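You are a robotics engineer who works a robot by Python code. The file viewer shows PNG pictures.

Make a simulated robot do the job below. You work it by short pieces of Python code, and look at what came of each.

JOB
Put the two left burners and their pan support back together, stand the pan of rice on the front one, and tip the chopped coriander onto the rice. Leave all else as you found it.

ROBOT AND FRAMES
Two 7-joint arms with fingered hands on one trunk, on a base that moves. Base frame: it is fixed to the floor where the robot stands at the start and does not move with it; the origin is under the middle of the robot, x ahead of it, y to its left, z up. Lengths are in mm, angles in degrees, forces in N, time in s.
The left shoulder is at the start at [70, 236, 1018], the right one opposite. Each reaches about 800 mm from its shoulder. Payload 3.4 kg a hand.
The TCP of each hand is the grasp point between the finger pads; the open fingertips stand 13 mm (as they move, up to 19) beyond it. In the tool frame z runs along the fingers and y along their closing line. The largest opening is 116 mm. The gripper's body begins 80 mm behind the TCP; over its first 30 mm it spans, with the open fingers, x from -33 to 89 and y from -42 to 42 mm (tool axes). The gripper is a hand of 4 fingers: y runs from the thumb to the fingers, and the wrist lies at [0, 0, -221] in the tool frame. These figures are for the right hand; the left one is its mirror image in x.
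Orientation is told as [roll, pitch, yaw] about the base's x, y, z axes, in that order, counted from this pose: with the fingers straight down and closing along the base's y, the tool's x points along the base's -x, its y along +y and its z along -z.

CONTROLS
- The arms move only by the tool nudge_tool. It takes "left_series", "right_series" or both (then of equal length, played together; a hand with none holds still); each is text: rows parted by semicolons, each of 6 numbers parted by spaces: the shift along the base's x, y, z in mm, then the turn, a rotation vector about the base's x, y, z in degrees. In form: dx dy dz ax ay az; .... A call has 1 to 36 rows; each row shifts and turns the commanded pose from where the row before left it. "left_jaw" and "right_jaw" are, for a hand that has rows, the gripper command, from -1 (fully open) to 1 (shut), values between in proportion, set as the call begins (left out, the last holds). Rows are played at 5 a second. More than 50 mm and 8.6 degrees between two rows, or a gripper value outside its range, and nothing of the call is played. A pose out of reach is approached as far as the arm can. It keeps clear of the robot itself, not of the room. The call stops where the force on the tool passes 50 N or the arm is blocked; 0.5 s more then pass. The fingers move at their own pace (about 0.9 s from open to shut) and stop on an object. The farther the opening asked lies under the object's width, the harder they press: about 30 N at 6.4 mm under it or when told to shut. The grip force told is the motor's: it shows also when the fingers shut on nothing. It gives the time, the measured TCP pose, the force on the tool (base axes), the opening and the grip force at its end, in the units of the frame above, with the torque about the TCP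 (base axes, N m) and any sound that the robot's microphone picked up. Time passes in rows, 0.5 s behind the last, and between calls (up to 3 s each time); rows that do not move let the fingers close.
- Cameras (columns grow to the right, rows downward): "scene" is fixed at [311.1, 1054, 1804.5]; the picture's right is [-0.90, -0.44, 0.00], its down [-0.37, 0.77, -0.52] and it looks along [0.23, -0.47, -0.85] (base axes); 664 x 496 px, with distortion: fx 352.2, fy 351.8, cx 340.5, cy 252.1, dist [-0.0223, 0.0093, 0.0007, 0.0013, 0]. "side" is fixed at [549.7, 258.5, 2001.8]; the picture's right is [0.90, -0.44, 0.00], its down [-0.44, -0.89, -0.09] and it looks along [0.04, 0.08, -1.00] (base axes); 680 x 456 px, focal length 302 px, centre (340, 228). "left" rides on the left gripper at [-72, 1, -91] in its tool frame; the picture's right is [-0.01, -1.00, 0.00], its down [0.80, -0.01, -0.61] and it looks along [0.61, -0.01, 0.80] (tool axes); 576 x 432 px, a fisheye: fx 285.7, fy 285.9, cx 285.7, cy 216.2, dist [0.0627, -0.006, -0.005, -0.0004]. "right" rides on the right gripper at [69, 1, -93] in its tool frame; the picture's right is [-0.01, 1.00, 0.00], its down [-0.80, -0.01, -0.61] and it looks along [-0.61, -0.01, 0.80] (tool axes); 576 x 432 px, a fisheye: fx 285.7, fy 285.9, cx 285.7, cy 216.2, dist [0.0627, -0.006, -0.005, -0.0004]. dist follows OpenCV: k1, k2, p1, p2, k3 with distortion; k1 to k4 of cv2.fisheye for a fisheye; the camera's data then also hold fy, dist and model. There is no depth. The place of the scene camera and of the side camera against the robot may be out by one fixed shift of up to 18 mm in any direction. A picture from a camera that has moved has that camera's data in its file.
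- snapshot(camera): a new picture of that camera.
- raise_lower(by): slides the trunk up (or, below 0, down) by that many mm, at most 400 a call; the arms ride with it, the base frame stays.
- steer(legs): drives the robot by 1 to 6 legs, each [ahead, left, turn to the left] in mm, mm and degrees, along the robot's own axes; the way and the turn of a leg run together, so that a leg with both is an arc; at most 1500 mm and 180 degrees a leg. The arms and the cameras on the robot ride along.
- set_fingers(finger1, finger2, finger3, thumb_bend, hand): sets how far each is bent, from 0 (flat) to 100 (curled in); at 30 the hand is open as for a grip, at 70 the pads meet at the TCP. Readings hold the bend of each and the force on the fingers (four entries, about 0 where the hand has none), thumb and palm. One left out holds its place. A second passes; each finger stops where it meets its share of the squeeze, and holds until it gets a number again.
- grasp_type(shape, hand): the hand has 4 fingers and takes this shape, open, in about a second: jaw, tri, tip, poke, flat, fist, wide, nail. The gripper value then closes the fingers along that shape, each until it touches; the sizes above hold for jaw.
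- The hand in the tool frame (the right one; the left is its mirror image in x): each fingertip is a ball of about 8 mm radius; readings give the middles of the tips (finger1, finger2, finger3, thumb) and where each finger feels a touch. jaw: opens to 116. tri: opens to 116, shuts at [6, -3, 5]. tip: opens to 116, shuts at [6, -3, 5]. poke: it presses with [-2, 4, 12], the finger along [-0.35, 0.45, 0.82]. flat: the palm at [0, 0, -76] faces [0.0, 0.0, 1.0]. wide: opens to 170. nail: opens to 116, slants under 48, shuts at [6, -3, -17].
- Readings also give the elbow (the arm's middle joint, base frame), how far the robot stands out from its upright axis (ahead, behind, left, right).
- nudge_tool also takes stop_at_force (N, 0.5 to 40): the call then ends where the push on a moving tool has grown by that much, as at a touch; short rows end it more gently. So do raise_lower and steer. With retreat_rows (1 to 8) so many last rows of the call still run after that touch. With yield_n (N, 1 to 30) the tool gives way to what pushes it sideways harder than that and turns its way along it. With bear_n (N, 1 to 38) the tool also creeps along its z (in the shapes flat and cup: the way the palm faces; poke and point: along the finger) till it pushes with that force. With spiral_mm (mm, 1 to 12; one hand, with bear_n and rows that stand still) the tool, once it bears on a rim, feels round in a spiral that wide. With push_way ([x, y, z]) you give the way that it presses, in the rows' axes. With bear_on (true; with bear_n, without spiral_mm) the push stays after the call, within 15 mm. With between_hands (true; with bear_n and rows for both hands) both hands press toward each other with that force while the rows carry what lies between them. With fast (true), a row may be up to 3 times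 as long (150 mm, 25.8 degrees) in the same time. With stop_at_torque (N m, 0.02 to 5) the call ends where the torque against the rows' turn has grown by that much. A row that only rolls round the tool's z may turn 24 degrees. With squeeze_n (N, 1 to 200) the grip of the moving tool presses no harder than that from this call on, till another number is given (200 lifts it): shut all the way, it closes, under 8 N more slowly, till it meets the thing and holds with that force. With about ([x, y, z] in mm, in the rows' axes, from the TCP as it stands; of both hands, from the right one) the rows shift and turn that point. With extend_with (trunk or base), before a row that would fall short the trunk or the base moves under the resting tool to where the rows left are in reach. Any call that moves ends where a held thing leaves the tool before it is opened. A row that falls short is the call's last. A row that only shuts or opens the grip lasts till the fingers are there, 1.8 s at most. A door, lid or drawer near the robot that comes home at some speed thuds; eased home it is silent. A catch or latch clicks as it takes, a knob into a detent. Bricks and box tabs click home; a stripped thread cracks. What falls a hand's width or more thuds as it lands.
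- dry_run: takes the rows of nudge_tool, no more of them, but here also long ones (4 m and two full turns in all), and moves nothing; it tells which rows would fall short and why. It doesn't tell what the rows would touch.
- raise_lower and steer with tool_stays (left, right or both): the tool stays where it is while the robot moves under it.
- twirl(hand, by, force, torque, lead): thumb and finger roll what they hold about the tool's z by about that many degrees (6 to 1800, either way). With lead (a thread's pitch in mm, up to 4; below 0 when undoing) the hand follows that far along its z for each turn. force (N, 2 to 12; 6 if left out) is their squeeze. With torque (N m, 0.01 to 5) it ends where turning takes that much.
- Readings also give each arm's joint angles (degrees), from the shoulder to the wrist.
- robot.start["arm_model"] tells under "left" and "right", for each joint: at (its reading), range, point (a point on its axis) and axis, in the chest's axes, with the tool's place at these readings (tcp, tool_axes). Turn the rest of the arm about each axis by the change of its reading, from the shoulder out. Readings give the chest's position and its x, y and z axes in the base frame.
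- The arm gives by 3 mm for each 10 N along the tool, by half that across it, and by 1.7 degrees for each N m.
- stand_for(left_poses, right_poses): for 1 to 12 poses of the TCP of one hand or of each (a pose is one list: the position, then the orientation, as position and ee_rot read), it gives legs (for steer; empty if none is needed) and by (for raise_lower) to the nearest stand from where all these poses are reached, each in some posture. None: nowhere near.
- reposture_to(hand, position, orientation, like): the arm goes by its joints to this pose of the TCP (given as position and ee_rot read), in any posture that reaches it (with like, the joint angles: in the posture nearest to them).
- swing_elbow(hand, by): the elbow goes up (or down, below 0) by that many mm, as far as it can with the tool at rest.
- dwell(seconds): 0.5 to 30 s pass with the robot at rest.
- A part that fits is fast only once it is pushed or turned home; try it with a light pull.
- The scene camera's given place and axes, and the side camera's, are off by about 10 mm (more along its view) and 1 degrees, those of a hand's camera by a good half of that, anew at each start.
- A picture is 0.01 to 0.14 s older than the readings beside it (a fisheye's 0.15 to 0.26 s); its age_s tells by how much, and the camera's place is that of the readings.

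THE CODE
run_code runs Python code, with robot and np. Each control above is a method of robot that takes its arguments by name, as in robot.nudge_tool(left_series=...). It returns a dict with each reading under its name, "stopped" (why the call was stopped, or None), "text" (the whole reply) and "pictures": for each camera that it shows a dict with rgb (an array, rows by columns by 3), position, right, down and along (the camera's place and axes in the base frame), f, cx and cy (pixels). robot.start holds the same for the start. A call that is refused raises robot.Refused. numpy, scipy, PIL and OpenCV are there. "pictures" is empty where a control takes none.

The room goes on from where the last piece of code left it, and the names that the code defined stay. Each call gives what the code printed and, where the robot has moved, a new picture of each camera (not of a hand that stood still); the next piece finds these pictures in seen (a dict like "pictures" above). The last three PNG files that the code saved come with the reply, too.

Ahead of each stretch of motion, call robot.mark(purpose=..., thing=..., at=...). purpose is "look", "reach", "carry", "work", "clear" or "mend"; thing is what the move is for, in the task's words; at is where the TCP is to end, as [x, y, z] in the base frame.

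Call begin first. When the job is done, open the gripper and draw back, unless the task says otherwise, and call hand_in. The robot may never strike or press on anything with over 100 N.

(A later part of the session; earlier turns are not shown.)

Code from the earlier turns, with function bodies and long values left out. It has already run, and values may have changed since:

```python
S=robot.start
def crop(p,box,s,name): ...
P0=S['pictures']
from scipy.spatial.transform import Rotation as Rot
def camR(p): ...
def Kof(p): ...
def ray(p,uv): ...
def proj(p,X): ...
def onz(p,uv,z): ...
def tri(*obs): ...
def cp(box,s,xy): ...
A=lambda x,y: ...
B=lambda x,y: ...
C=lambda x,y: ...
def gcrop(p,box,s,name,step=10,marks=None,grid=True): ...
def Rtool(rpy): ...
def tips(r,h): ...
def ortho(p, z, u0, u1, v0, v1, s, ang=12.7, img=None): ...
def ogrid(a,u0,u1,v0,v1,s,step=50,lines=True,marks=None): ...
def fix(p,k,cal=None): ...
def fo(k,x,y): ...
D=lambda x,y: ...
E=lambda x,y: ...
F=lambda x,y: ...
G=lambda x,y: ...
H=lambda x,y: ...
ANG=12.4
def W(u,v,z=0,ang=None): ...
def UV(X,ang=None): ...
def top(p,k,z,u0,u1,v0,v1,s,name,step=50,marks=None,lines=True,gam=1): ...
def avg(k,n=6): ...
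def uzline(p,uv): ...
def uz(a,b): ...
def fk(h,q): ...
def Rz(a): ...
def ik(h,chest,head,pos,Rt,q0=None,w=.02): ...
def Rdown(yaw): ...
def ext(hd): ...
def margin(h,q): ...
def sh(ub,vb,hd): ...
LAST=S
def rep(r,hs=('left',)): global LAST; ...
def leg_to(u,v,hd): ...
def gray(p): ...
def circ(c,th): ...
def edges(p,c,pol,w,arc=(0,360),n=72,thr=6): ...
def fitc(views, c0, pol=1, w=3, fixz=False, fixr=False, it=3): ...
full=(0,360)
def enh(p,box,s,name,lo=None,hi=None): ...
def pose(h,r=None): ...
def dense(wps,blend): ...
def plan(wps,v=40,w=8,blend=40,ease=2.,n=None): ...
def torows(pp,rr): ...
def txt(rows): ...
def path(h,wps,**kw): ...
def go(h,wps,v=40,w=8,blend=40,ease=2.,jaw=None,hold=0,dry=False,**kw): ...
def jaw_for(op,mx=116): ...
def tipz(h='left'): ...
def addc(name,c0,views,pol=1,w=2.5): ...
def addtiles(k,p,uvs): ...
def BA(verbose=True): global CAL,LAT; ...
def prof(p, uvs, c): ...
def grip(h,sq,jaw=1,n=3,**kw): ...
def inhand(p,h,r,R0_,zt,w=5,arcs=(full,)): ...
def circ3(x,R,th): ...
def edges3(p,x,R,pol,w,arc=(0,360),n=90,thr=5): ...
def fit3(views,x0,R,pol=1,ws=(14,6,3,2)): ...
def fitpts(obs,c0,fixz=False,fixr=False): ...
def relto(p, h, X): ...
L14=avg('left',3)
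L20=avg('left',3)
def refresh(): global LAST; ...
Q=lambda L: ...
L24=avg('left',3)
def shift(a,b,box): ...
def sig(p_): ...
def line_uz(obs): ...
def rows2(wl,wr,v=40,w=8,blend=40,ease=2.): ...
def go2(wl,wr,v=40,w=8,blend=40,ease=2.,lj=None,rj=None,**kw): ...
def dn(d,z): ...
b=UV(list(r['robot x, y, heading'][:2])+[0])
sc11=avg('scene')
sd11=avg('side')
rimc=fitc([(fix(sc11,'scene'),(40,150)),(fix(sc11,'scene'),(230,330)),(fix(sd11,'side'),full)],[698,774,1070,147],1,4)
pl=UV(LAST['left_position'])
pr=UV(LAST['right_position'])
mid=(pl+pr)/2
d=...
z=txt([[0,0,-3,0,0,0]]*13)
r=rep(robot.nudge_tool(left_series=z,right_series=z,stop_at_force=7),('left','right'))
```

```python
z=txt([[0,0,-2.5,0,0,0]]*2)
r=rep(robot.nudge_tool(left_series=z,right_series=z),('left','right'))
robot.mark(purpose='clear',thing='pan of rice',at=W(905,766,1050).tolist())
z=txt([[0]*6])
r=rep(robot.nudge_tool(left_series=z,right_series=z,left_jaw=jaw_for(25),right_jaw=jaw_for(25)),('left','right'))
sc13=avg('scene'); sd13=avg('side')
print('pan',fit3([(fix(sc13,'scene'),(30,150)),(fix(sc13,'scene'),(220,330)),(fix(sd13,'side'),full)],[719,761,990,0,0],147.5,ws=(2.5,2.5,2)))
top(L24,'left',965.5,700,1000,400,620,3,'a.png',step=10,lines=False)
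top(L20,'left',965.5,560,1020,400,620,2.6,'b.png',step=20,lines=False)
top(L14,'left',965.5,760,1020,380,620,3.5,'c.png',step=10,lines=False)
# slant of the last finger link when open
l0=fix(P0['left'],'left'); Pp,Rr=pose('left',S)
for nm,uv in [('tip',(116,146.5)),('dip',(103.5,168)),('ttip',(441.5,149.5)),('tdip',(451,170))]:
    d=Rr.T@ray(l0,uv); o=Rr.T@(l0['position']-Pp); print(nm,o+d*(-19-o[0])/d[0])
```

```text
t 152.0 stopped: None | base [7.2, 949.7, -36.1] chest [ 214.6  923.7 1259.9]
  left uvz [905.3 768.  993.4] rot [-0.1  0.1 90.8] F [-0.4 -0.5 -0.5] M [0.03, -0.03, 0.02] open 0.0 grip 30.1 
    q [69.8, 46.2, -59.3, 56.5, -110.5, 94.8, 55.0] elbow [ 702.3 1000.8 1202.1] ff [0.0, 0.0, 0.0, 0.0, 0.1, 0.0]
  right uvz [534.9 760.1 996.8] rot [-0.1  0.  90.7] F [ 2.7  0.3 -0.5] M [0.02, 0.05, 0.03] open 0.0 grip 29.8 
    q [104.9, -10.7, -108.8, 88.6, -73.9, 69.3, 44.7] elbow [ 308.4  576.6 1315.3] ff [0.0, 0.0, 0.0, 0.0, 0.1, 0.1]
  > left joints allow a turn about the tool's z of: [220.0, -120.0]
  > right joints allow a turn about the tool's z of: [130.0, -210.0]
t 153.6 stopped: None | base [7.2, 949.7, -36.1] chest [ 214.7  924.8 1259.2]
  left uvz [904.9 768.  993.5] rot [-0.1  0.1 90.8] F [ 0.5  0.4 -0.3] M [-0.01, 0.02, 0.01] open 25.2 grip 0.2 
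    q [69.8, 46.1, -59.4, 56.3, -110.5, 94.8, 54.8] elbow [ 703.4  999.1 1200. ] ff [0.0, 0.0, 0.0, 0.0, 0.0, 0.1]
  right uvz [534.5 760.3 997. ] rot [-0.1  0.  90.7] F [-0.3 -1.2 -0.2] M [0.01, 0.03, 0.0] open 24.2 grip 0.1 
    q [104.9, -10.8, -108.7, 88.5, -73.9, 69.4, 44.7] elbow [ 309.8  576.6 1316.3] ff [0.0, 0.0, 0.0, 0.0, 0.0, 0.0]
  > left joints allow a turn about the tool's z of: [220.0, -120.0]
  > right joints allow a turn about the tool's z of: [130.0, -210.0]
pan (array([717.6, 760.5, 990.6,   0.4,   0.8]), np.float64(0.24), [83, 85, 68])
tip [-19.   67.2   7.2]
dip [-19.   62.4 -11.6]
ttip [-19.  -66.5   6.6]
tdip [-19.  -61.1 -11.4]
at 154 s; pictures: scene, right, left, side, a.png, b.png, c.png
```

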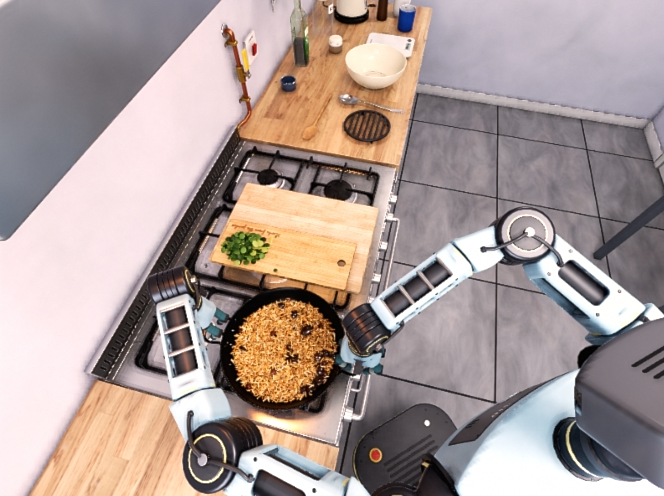

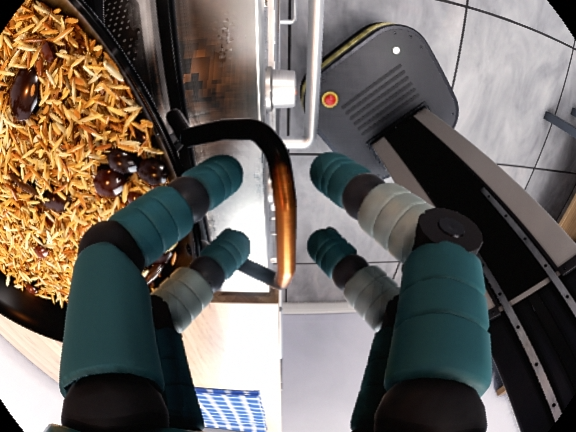

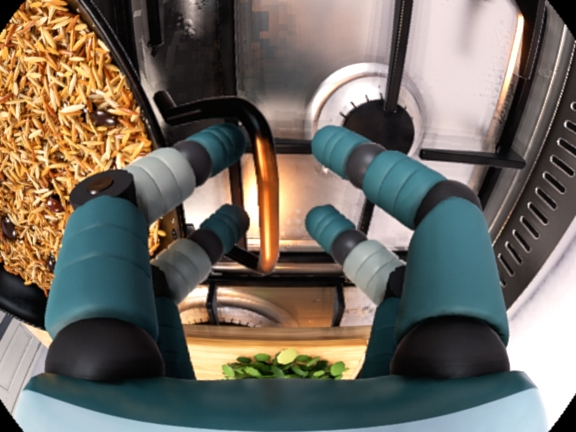

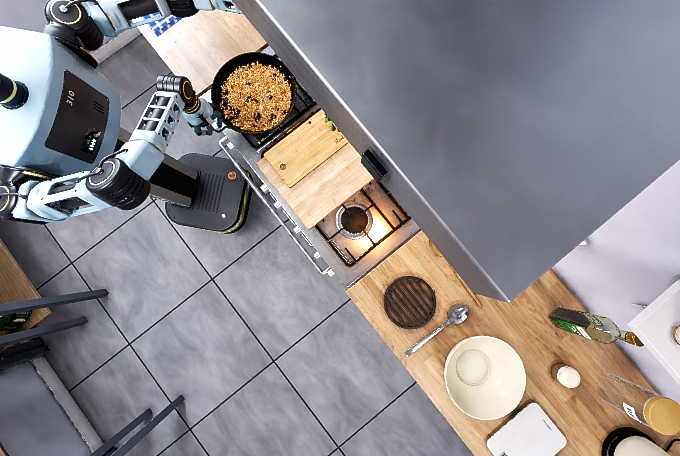

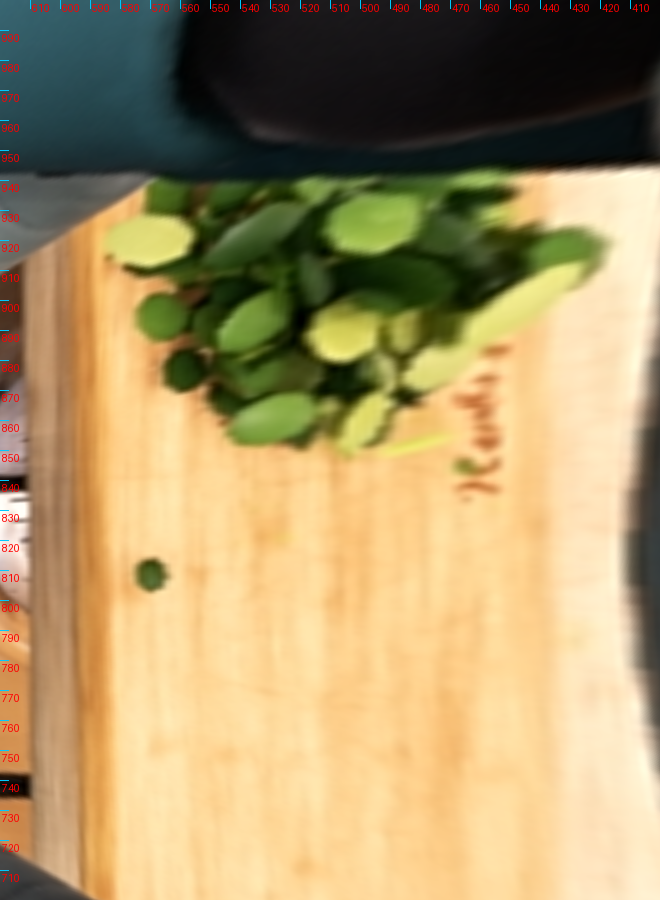

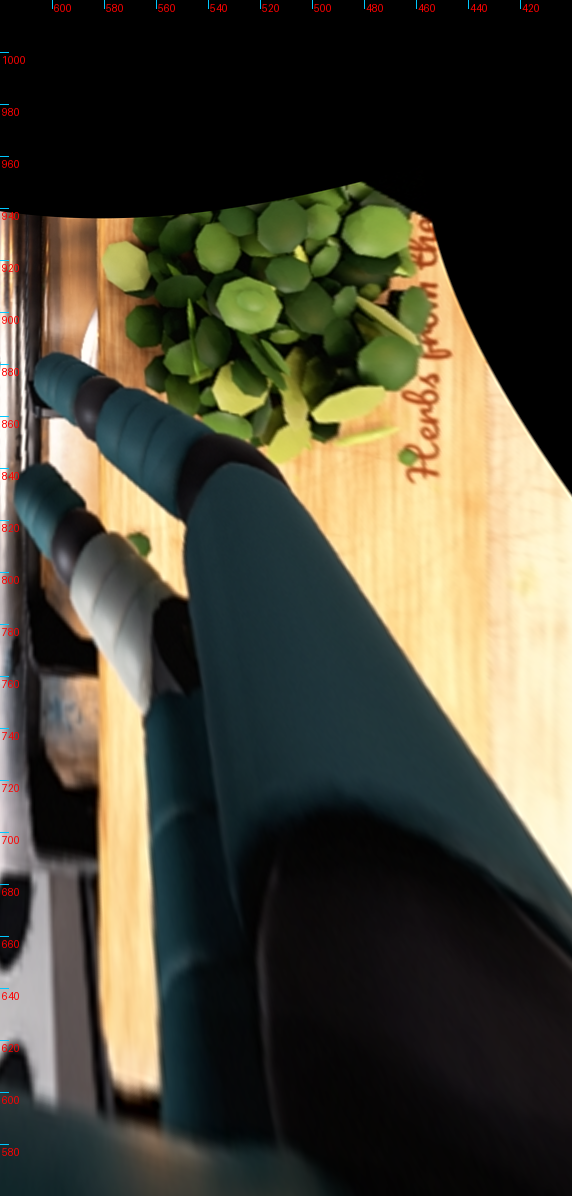

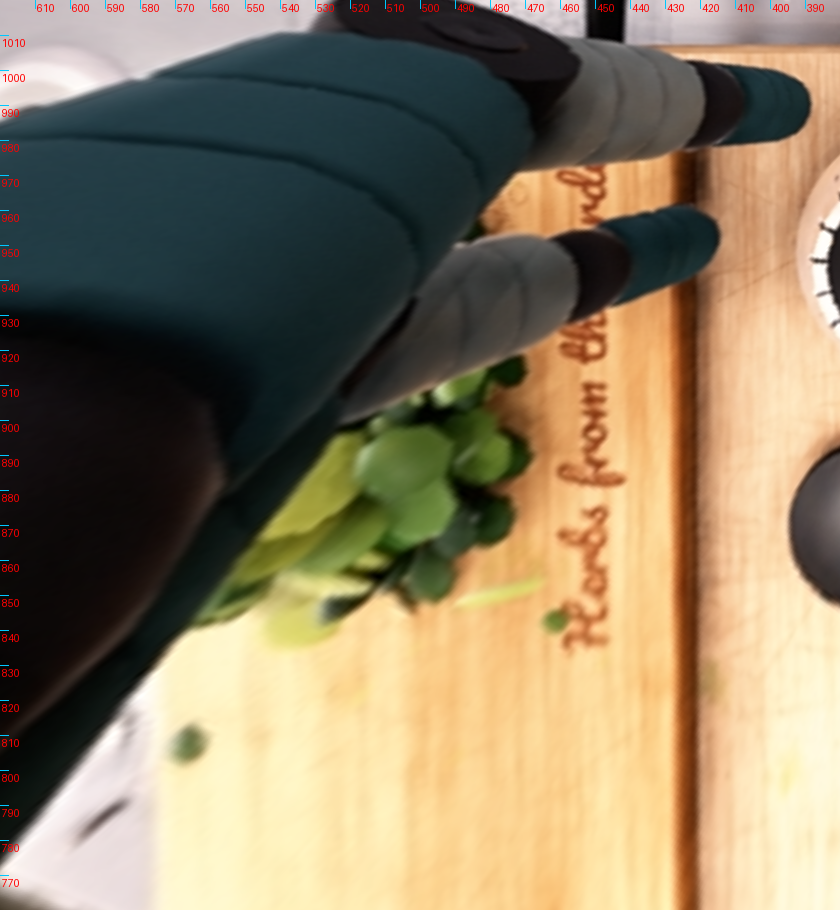

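```python
def Rc(ax,a): # rotation about a counter axis, in base axes
    v={'u':W(1,0,0),'v':W(0,1,0),'z':np.array([0,0,1.])}[ax]; return Rot.from_rotvec(v*np.radians(a)).as_matrix()
def Rside(yaw=0,tilt=0): return Rc('z',yaw)@Rc('v',tilt)@Rc('u',90)@Rdown(0)
print(UV(Rside().T))
LIP=np.array([-290.,0,18.])   # far edge's middle in the right tool's frame
def pourpose(lip,yaw,tilt):
    R=Rside(yaw,tilt); return UV(W(*lip)-R@LIP),R
B1=(120,520,0); ch=W(B1[0],B1[1],1259)
q=[60,20,-60,90,-20,60,60]
for n,(t,R) in [('wait',((512,330,1040),Rside())),('grasp',((512,484,961),Rside())),('lift',((512,484,1040),Rside())),('over',pourpose((715,757,1040),22,0)),('30',pourpose((695,750,1010),22,30)),('50',pourpose((695,750,1000),22,50)),('70',pourpose((700,752,1000),22,70))]:
    q,e,er,pts=ik('right',ch,ANG+B1[2],W(*t),R,q); print(n,np.round(t),q.round(0),round(e,1),'elbow',UV(pts[3]).round(0),'wrist',UV(pts[5]).round(0),'near end',UV(W(*t)+R@[97,0,18]).round(0))
q=LAST['left_joint angles']
for n,t in [('above',(637,501,1040)),('hole',(637,501,969)),('out',(442,501,969)),('park',(430,830,1100)),('behind',(400,501,969))]:
    q,e,er,pts=ik('left',ch,ANG+B1[2],W(*t),Rdown(90),q); print(n,t,q.round(0),round(e,1),'elbow',UV(pts[3]).round(0))
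b=UV(list(LAST['robot x, y, heading'][:2])+[0]); hd=LAST['robot x, y, heading'][2]-ANG
def now(t,R):
    p=Rz(hd-B1[2])@(np.array(t,float)-[B1[0],B1[1],0])+[b[0],b[1],0]; return (p[0],p[1],p[2],Rz(hd-B1[2])@R)
pl=UV(LAST['left_position']); pr=UV(LAST['right_position'])
WL=[(pl[0]-2,pl[1],1060),now((637,501,1045),Rdown(90))]; WR=[(pr[0],pr[1],1060),now((512,330,1045),Rside())]
rl,rr=rows2(WL,WR,blend=25); print(len(rl),WL[1][:3],WR[1][:3]); print(rl[:4],rr[:4])
print(robot.dry_run(left_series=txt(rl),right_series=txt(rr))['text'])
```

```text
[[-1.  0. -0.]
 [ 0.  0.  1.]
 [ 0.  1. -0.]]
wait [ 512  330 1040] [ 38.  74. -69.  96.  -6.  69.  61.] 0.0 elbow [ 257.   28. 1187.] wrist [ 512.  109. 1040.] near end [ 415.  348. 1040.]
grasp [512 484 961] [ 36.  51. -75.  92. -12.  50.  56.] 0.0 elbow [ 308.   89. 1107.] wrist [512. 263. 961.] near end [415. 502. 961.]
lift [ 512  484 1040] [ 42.  59. -74. 106. -12.  44.  65.] 0.0 elbow [ 304.   64. 1142.] wrist [ 512.  263. 1040.] near end [ 415.  502. 1040.]
over [ 453.  632. 1040.] [ 54.  31. -85.  94. -22.  48.  75.] 0.0 elbow [ 391.  169. 1114.] wrist [ 536.  426. 1040.] near end [ 356.  612. 1040.]
30 [ 469.  639. 1155.] [ 73.  33. -89. 102. -10.  42. 112.] 0.0 elbow [ 422.  160. 1189.] wrist [ 552.  434. 1155.] near end [ 384.  624. 1204.]
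50 [ 529.  663. 1222.] [ 85.  23. -90.  86.  -2.  49. 137.] 0.0 elbow [ 448.  201. 1238.] wrist [ 612.  458. 1222.] near end [ 464.  657. 1296.]
70 [ 615.  698. 1273.] [ 92.   3. -92.  47.   3.  67. 160.] 0.0 elbow [ 461.  300. 1269.] wrist [ 698.  493. 1272.] near end [ 577.  702. 1364.]
above (637, 501, 1040) [  77.    2.  -69.   65. -111.  102.   58.] 0.0 elbow [ 457.  741. 1207.]
hole (637, 501, 969) [  71.    3.  -73.   63. -114.   95.   57.] 0.0 elbow [ 449.  741. 1177.]
out (442, 501, 969) [  59.   15.  -77.  113. -116.  104.   92.] 0.0 elbow [ 424.  799. 1127.]
park (430, 830, 1100) [ 76.  92. -62. 138. -79.  99.  47.] 0.0 elbow [ 206. 1030. 1268.]
behind (400, 501, 969) [  67.   16.  -86.  120. -111.   99.  102.] 0.0 elbow [ 437.  802. 1155.]
23 (np.float64(539.3105868471112), np.float64(526.1996798143434), np.float64(1045.0)) (np.float64(328.4116525652246), np.float64(506.51111666807765), np.float64(1045.0))
[[-0.2 -0.   5.9  0.   0.   0. ]
 [-0.5 -0.1 17.7  0.   0.   0. ]
 [-1.  -0.4 23.6  0.   0.   0. ]
 [-9.7 -9.6 17.   0.   0.  -0.2]] [[  0.    0.    9.8   0.    0.    0. ]
 [ -0.   -0.   29.3   0.    0.    0. ]
 [ -6.3 -12.6  21.7   1.7   1.2  -2. ]
 [ -4.1  -8.1   1.1   4.8   3.2  -5.3]]
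every row is in reach
left fingertips at the last pose, as now bent (base frame): [[408.0, 657.0, 1038.0], [385.0, 627.0, 1039.0], [418.0, 603.0, 1038.0], [440.0, 632.0, 1039.0]]
right fingertips at the last pose, as now bent (base frame): [[198.0, 581.0, 1060.0], [229.0, 558.0, 1061.0], [228.0, 557.0, 1020.0], [199.0, 580.0, 1020.0]]
at 154 s; pictures: scene, side
```

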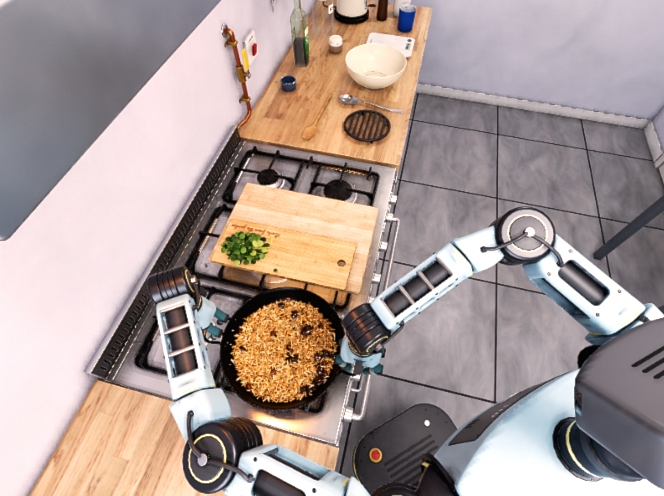

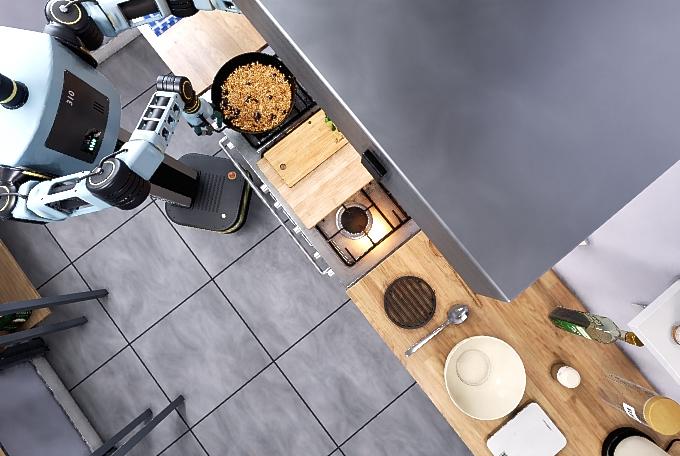

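```python
from PIL import Image
s=avg('scene',3); d=avg('side',3)
Image.fromarray(s['rgb'].astype(np.uint8)).resize((1328,992),Image.LANCZOS).save('s.png')
Image.fromarray(d['rgb'].astype(np.uint8)).resize((1360,912),Image.LANCZOS).save('d.png')
print(LAST['text'])
```

```text
time: 153.6
left_position: [718.9, 944.4, 993.5]
left_ee_rot: [-0.1, 0.1, 103.2]
left_force: [0.4, 0.5, -0.3]
left_mean force: [-0.45, -0.07, -0.83]
left_moment: [-0.01, 0.02, 0.01]
left_opening: 25.2
left_grasp_force: 0.2
left_shape: jaw
left_bend: [62.0, 61.0, 62.0, 61.0]
left_finger forces: [0.0, 0.0, 0.0, 0.0, 0.0, 0.1]
left_fingertips: [[-20.0, 19.9, 5.7], [18.9, 21.1, 4.4], [19.0, -19.6, 4.7], [-17.5, -20.2, 4.9]]
left_joint angles: [69.8, 46.1, -59.4, 56.3, -110.5, 94.8, 54.8]
left_elbow: [472.5, 1126.8, 1200.0]
right_position: [358.8, 857.3, 997.0]
right_ee_rot: [-0.1, 0.0, 103.1]
right_force: [0.0, -1.2, -0.2]
right_mean force: [0.37, -0.02, -1.08]
right_moment: [0.0, 0.03, 0.0]
right_opening: 24.2
right_grasp_force: 0.1
right_shape: jaw
right_bend: [62.0, 61.0, 62.0, 62.0]
right_finger forces: [0.0, 0.0, 0.0, 0.0, 0.0, 0.0]
right_fingertips: [[19.5, 19.8, 5.4], [-18.6, 21.3, 4.5], [-19.7, -19.6, 4.8], [17.0, -20.2, 4.1]]
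right_joint angles: [104.9, -10.8, -108.7, 88.5, -73.9, 69.4, 44.7]
right_elbow: [178.8, 629.7, 1316.3]
left joints allow a turn about the tool's z of: [220.0, -120.0]
right joints allow a turn about the tool's z of: [130.0, -210.0]
trunk travel left (down, up): [-766.0, 174.0]
robot x, y, heading: [7.2, 949.7, -36.1]
stands out: [637.0, 263.0, 491.0, 295.0]
chest position: [11.1, 949.3, 1259.2]
chest axes: [[0.8075, -0.5898, -0.003], [0.5898, 0.8075, -0.0018], [0.0035, -0.0003, 1.0]]
at 154 s; pictures: s.png, d.png
```

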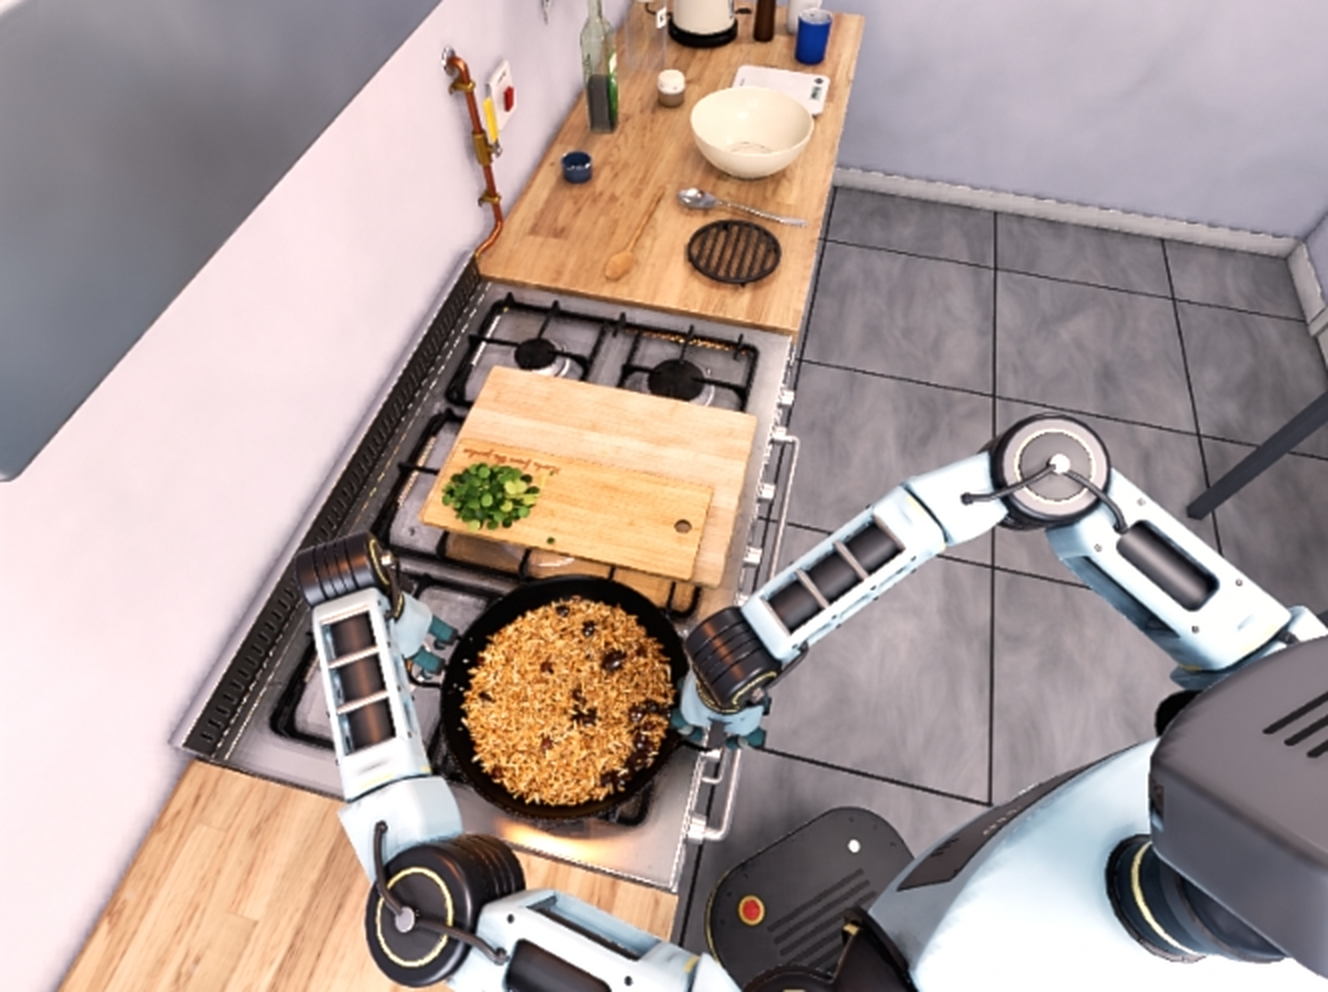

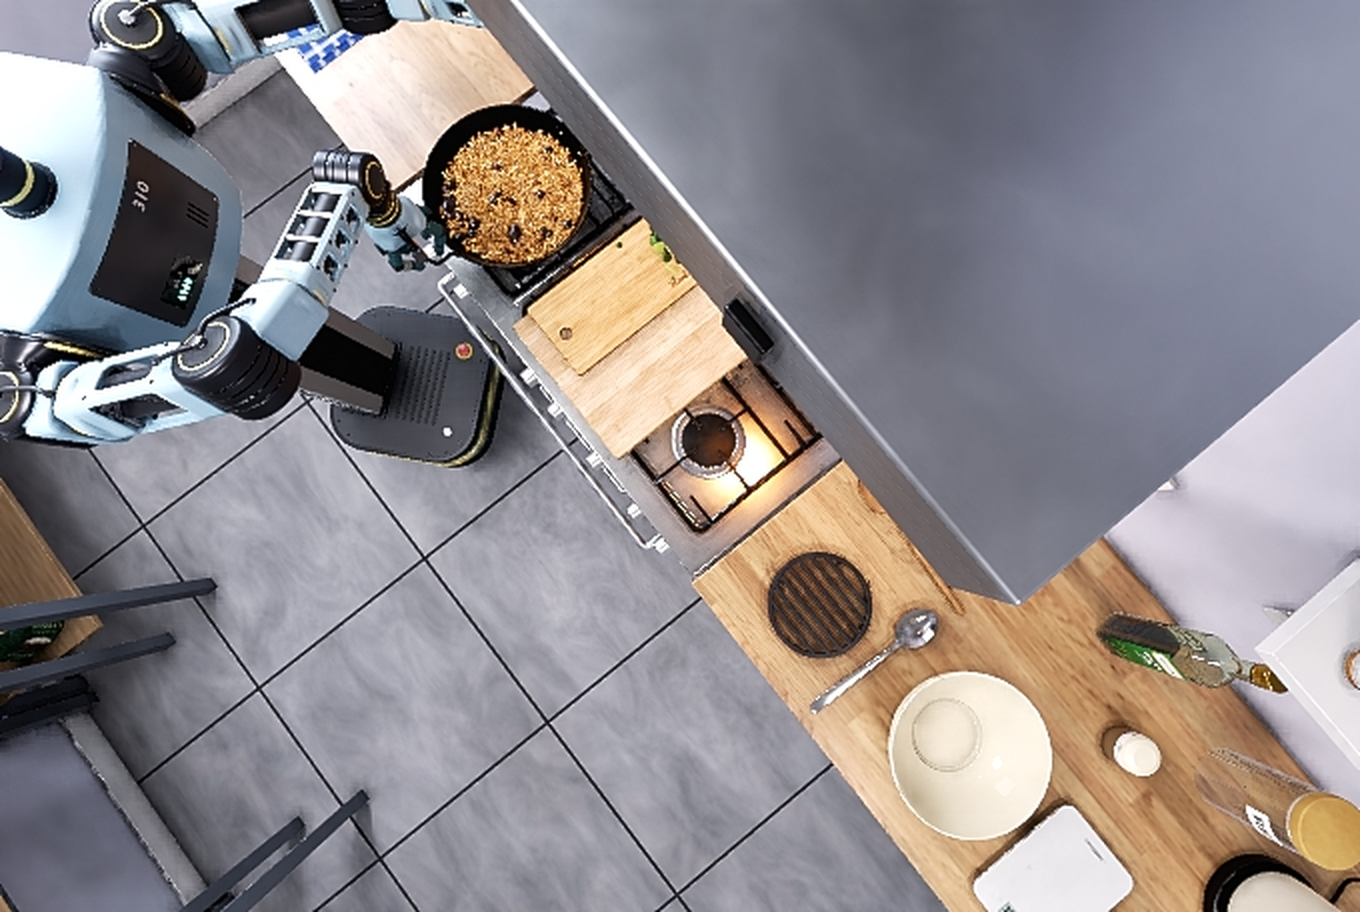

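```python
robot.mark(purpose='clear', thing='pan of rice', at=W(*WL[-1][:3]).round().tolist())
r=rep(robot.nudge_tool(left_series=txt(rl),right_series=txt(rr)),('left','right'))
if r['stopped'] is None:
    robot.mark(purpose='reach', thing='board with the chopped coriander', at=W(637,501,1045).round().tolist())
    leg=leg_to(120,520,0); print(leg)
    r=rep(robot.steer(legs=[leg]),('left','right'))
    print('base uv',UV([*r['robot x, y, heading'][:2],0]), r['robot x, y, heading'][2]-ANG)
```

```text
t 159.5 stopped: None | base [7.2, 949.7, -36.1] chest [ 211.3  921.4 1258.7]
  left uvz [ 537.8  526.9 1043.1] rot [-0.1 -0.1 41.5] F [ 0.2 -0.5 -0.1] M [0.03, -0.03, 0.0] open 25.5 grip 0.0 
    q [78.9, 4.4, -72.1, 68.4, -107.1, 101.2, 60.7] elbow [ 606.8  822.  1216.3] ff [0.0, 0.1, 0.1, 0.0, 0.0, 0.0]
  right uvz [ 327.8  507.2 1038.7] rot [ 90.1   0.  -48.7] F [-0.7 -1.2 -0.4] M [-0.01, -0.01, 0.02] open 24.3 grip 0.0 
    q [63.1, 76.1, -98.8, 98.0, 2.3, 68.1, 53.6] elbow [ -57.6  482.3 1212.8] ff [0.1, 0.0, 0.0, 0.0, 0.0, 0.1]
  > left joints allow a turn about the tool's z of: [230.0, -120.0]
  > right joints allow a turn about the tool's z of: [120.0, -230.0]
[86.4, -420.0, 48.5]
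t 162.5 stopped: None | base [5.9, 534.0, 13.0] chest [ 125.4  521.5 1258.4]
  left uvz [ 638.4  511.7 1044.2] rot [-0.2  0.  90.7] F [-0.1  0.7  1. ] M [0.02, -0.01, 0.03] open 25.5 grip 0.0 
    q [78.8, 4.6, -72.1, 68.6, -107.1, 101.3, 60.7] elbow [ 462.5  758.1 1217.6] ff [0.0, 0.0, 0.0, 0.1, 0.0, 0.0]
  right uvz [ 515.4  337.8 1039.7] rot [90.   0.   0.4] F [-0.2 -0.6  0.6] M [0.0, 0.0, 0.02] open 24.3 grip 0.2 
    q [63.2, 76.1, -98.8, 98.1, 2.2, 68.0, 53.7] elbow [ 279.8   27.6 1211.8] ff [0.1, 0.1, 0.0, 0.1, 0.0, 0.0]
base uv [120.4 520.3   0. ] 0.5999999999999996
at 162 s; pictures: scene, right, left, side
```

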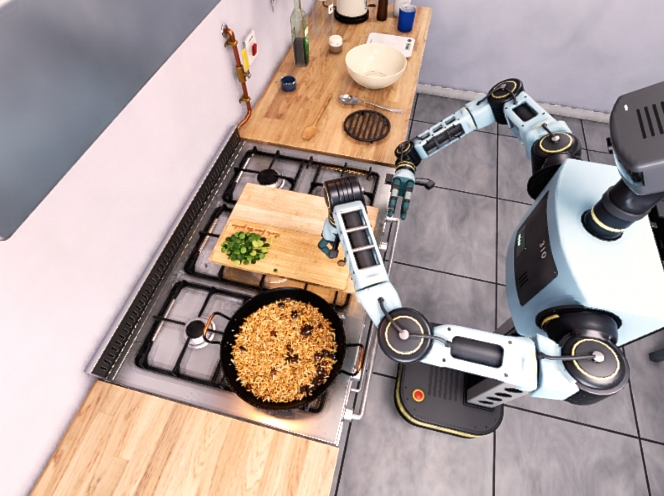

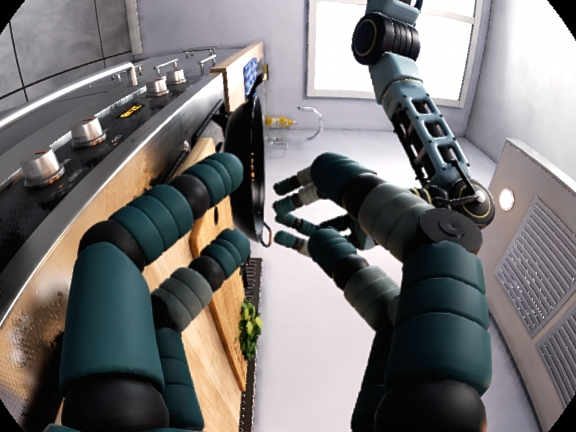

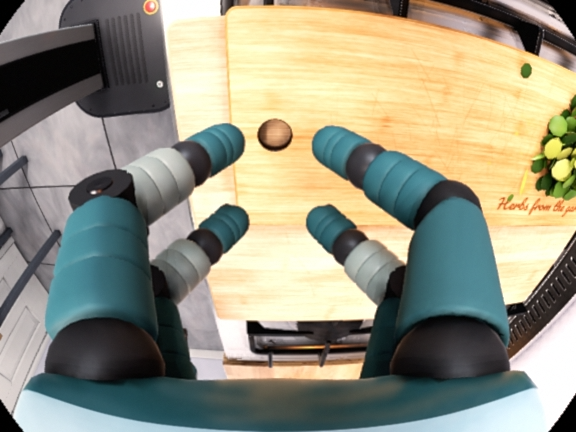

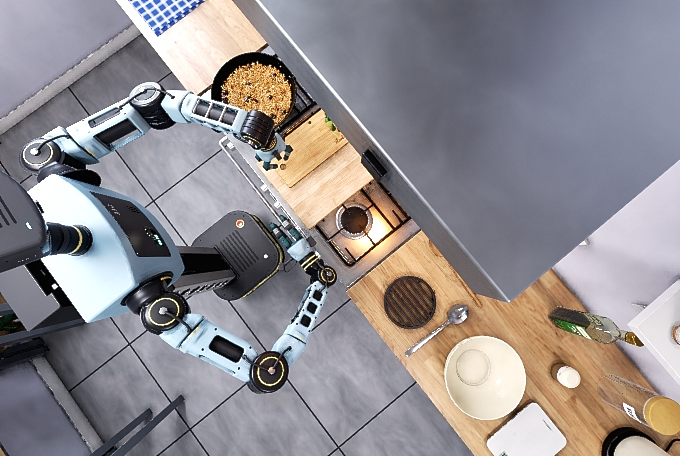

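```python
hl=avg('left',4); hr=avg('right',4); HL0=hl; HR0=hr
top(hl,'left',965.5,560,860,400,620,4,'a.png',step=20,lines=False)
gcrop(hl,(240,100,310,170),12,'b.png')
gcrop(hr,(140,120,300,420),4,'c.png',step=20)
print(UV(hl['position']),UV(hr['position']))
```

```text
[ 636.1  583.3 1133.3] [ 446.7  244.7 1039.7]
at 162 s; pictures: a.png, b.png, c.png
```

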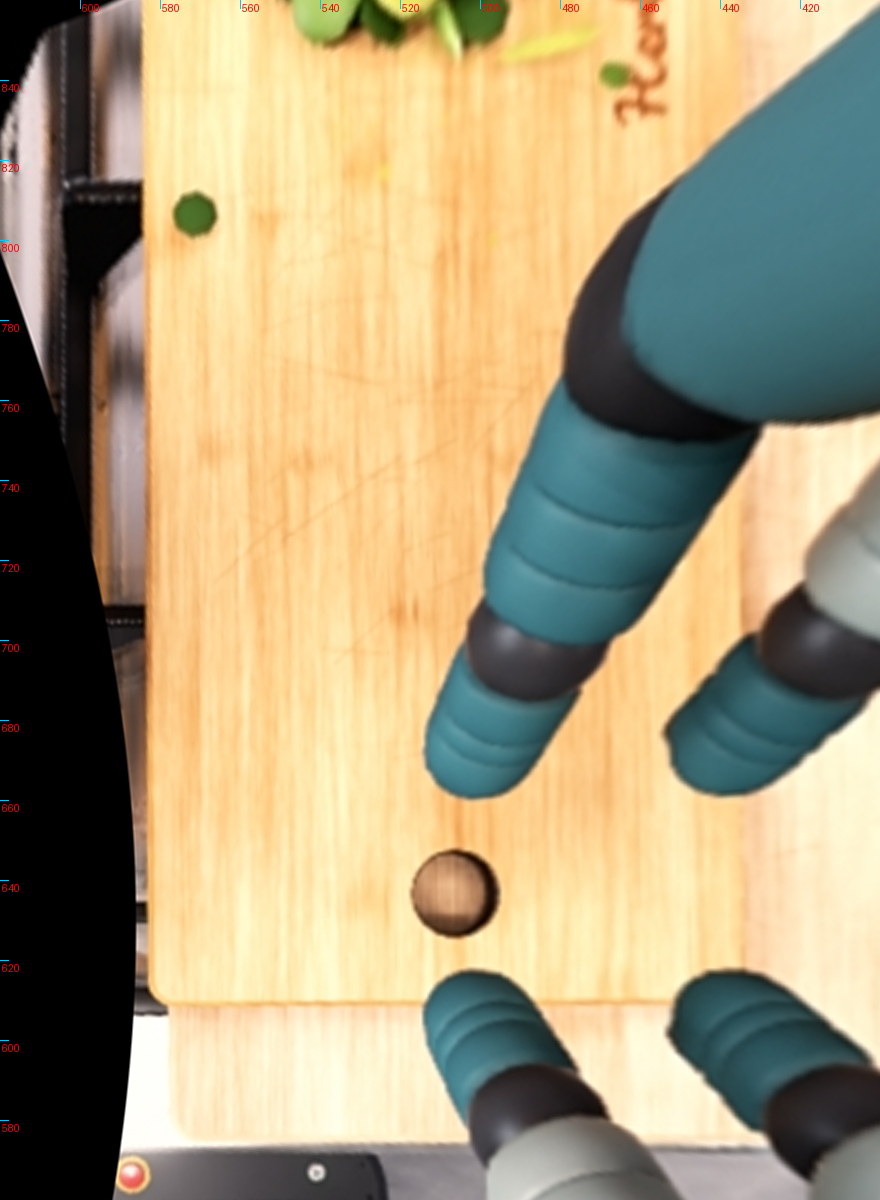

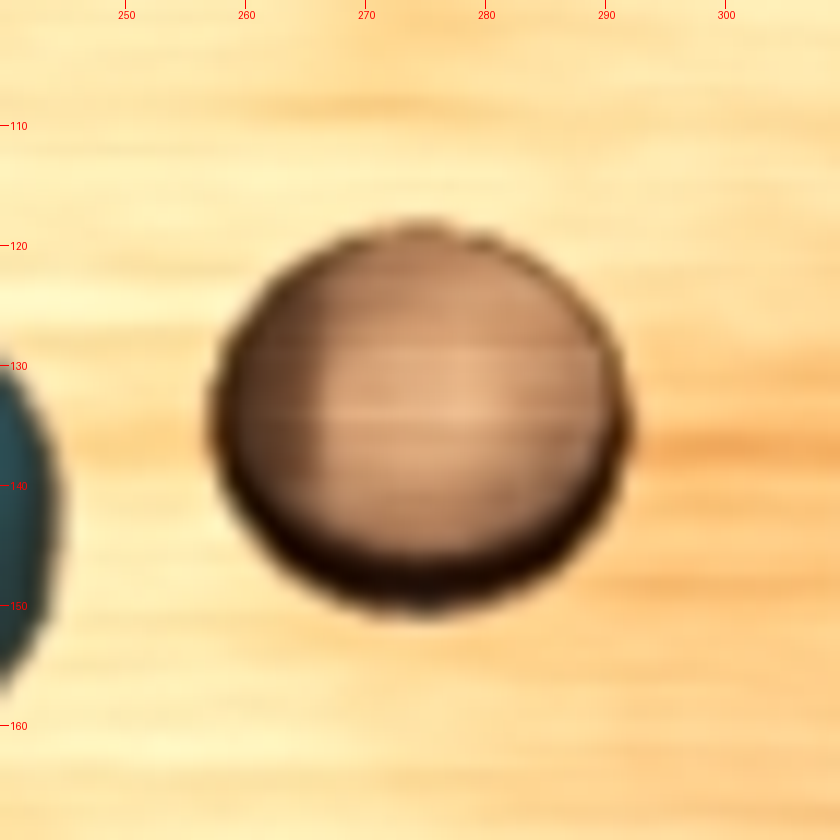

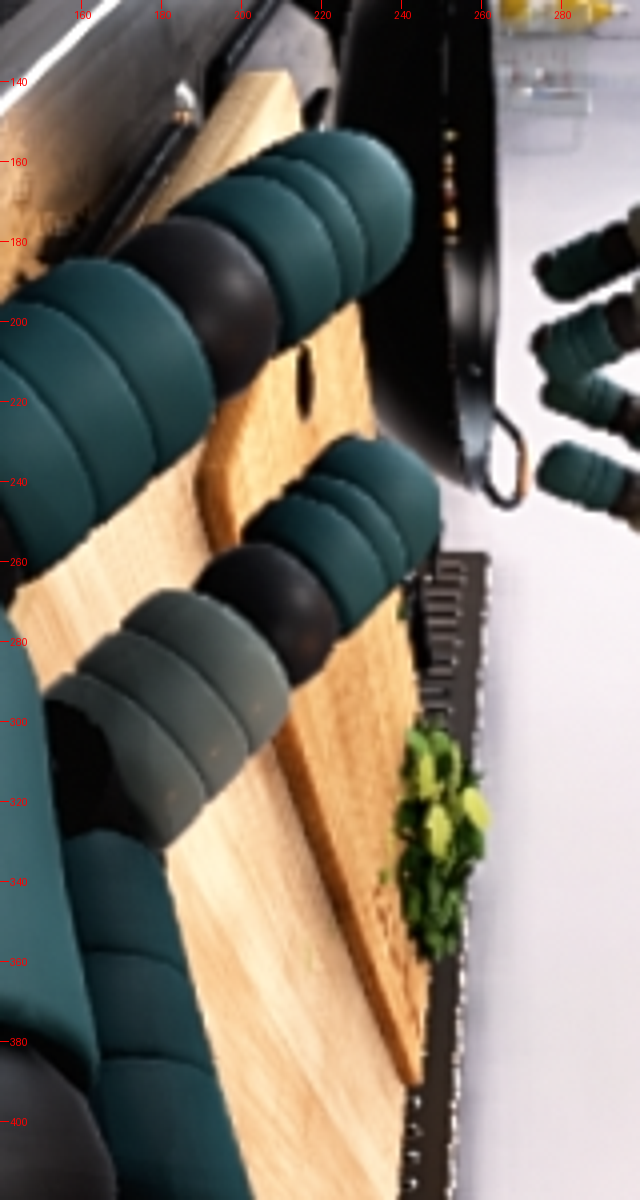

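```python
pl=fix(hl,'left'); pr=fix(hr,'right')
X,e=tri((pl,(274.6,134.4)),(pr,cp((140,120,300,420),4,(305,381))))
print(UV(X),e)
for z in (964,965.5,967,968):
    pts=UV(onz(pl,np.array([[256.8,134.5],[292.3,135],[274.5,117.7],[274.5,151.2]]),z)) if False else np.array([UV(onz(pl,np.array(q),z)) for q in [[256.8,134.5],[292.3,135],[274.5,117.7],[274.5,151.2]]])
    print(z,pts[:,:2].round(1).tolist())
gcrop(hr,(180,190,260,400),6,'c.png',step=10)
# board side wall in right cam: intersect rays with plane v=434
def onv(p,uv,v):
    d=UV(ray(p,np.array(uv,float))*1e4)/1e4; o=UV(p['position']); return o+d*(v-o[1])/d[1]
for q in [(197,238),(189,238),(208,304),(213,304),(239,391),(243,389)]:
    print(q,onv(pr,q,434).round(1))
```

```text
[637.1 505.4 962.8] [0.4 0.4]
964 [[625.5, 505.9], [647.9, 506.0], [636.5, 517.2], [636.8, 494.4]]
965.5 [[625.6, 506.5], [647.8, 506.6], [636.5, 517.7], [636.8, 495.1]]
967 [[625.7, 507.1], [647.8, 507.1], [636.5, 518.2], [636.8, 495.8]]
968 [[625.8, 507.5], [647.7, 507.5], [636.6, 518.5], [636.8, 496.2]]
(197, 238) [609.6 434.  963.5]
(189, 238) [609.6 434.  955.9]
(208, 304) [709. 434. 954.]
(213, 304) [708.7 434.  959.9]
(239, 391) [1003.   434.   949.9]
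(243, 389) [989.9 434.  959.3]
at 162 s; pictures: c.png
```

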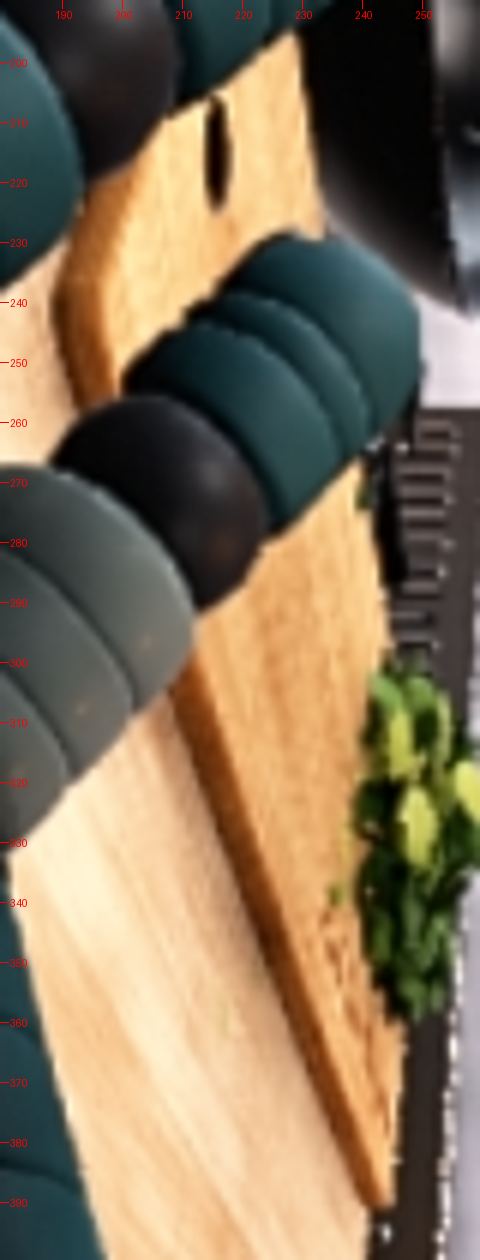

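```python
robot.mark(purpose='reach', thing='board with the chopped coriander', at=W(641,508,970).round().tolist())
r=rep(robot.grasp_type(shape='poke',hand='left'))
print(r['left_fingertips'], r['left_bend'])
p,R=pose('left')
for t in r['left_fingertips']: print(UV(p+R@np.array(t)), UV(R@np.array(t)))
```

```text
t 164.1 stopped: None | base [5.8, 534.1, 13.0] chest [ 126.2  520.4 1260.2]
  left uvz [ 638.5  508.9 1043.8] rot [-0.2  0.  90.7] F [ 0.3  0.1 -0.1] M [0.02, -0.01, 0.01] open 0.2 grip 0.1 
    q [78.9, 4.4, -72.1, 68.4, -107.1, 101.3, 60.6] elbow [ 461.4  753.7 1214.2] ff [0.0, 0.0, 0.0, 0.0, 0.0, 0.1]
[[-19.1, 12.7, -17.5], [19.2, 11.8, -16.9], [18.7, -10.8, -16.7], [-3.1, 4.2, 5.9]] [73.0, 73.0, 73.0, 23.0]
[ 625.5  527.8 1061.3] [-13.   18.9  17.5]
[ 626.8  489.5 1060.7] [-11.6 -19.3  16.9]
[ 649.4  490.3 1060.5] [ 11.  -18.6  16.7]
[ 634.2  511.9 1037.9] [-4.2  3.  -5.9]
at 164 s; pictures: scene, left, side
```

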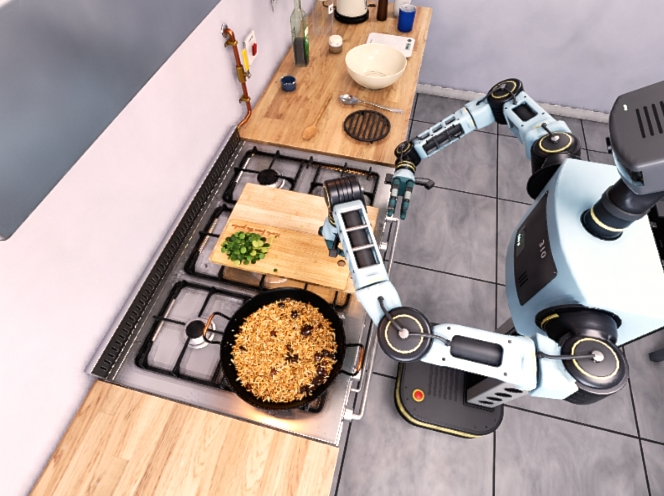

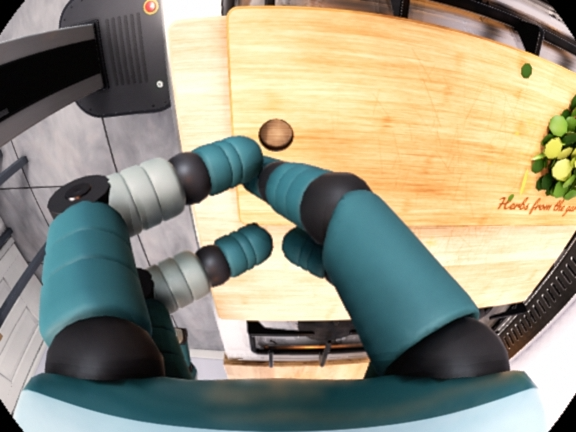

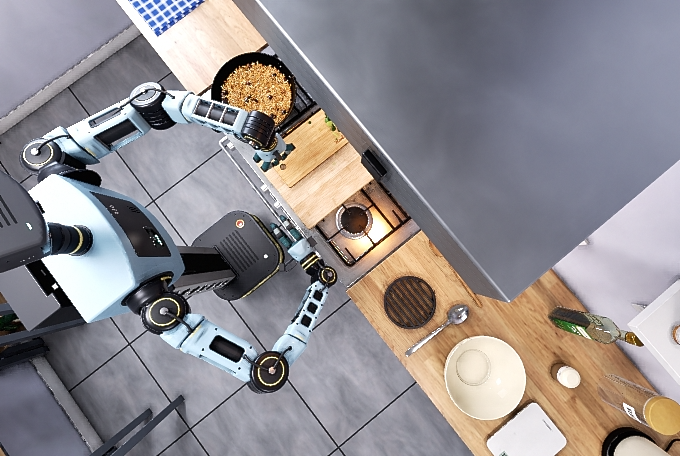

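```python
hl=avg('left',3); pl=fix(hl,'left')
Xh=onz(pl,np.array([276.0,134.4]),963.5); rel=UV(relto(hl,'left',Xh)); print(UV(Xh),rel)
p=UV(pose('left')[0])
tgt=(p[0]+rel[0]+4.2,p[1]+rel[1]-3.0,984,90)
print(tgt)
go('left',[tgt],v=25)
hl=avg('left',3); hr=avg('right',3)
gcrop(hl,(200,90,360,250),5,'a.png'); gcrop(hr,(170,160,290,280),7,'b.png')
```

```text
[638.6 504.1 963.5] [ -1.   -5.2 -78.7]
(np.float64(641.7062785190685), np.float64(500.68489904776044), 984, 90)
t 165.7 stopped: None | base [5.8, 534.1, 13.0] chest [ 126.2  520.4 1260.2]
  left uvz [643.2 502.1 983.3] rot [ 0.  -0.3 90.2] F [-0.2  0.1 -0.5] M [0.0, 0.01, 0.02] open 0.2 grip 0.0 
    q [74.3, 2.4, -76.0, 63.9, -110.2, 94.6, 58.4] elbow [ 455.9  747.  1191. ] ff [0.0, 0.0, 0.0, 0.1, 0.0, 0.0]
  > left joints allow a turn about the tool's z of: [230.0, -120.0]
at 166 s; pictures: scene, left, side, a.png, b.png
```

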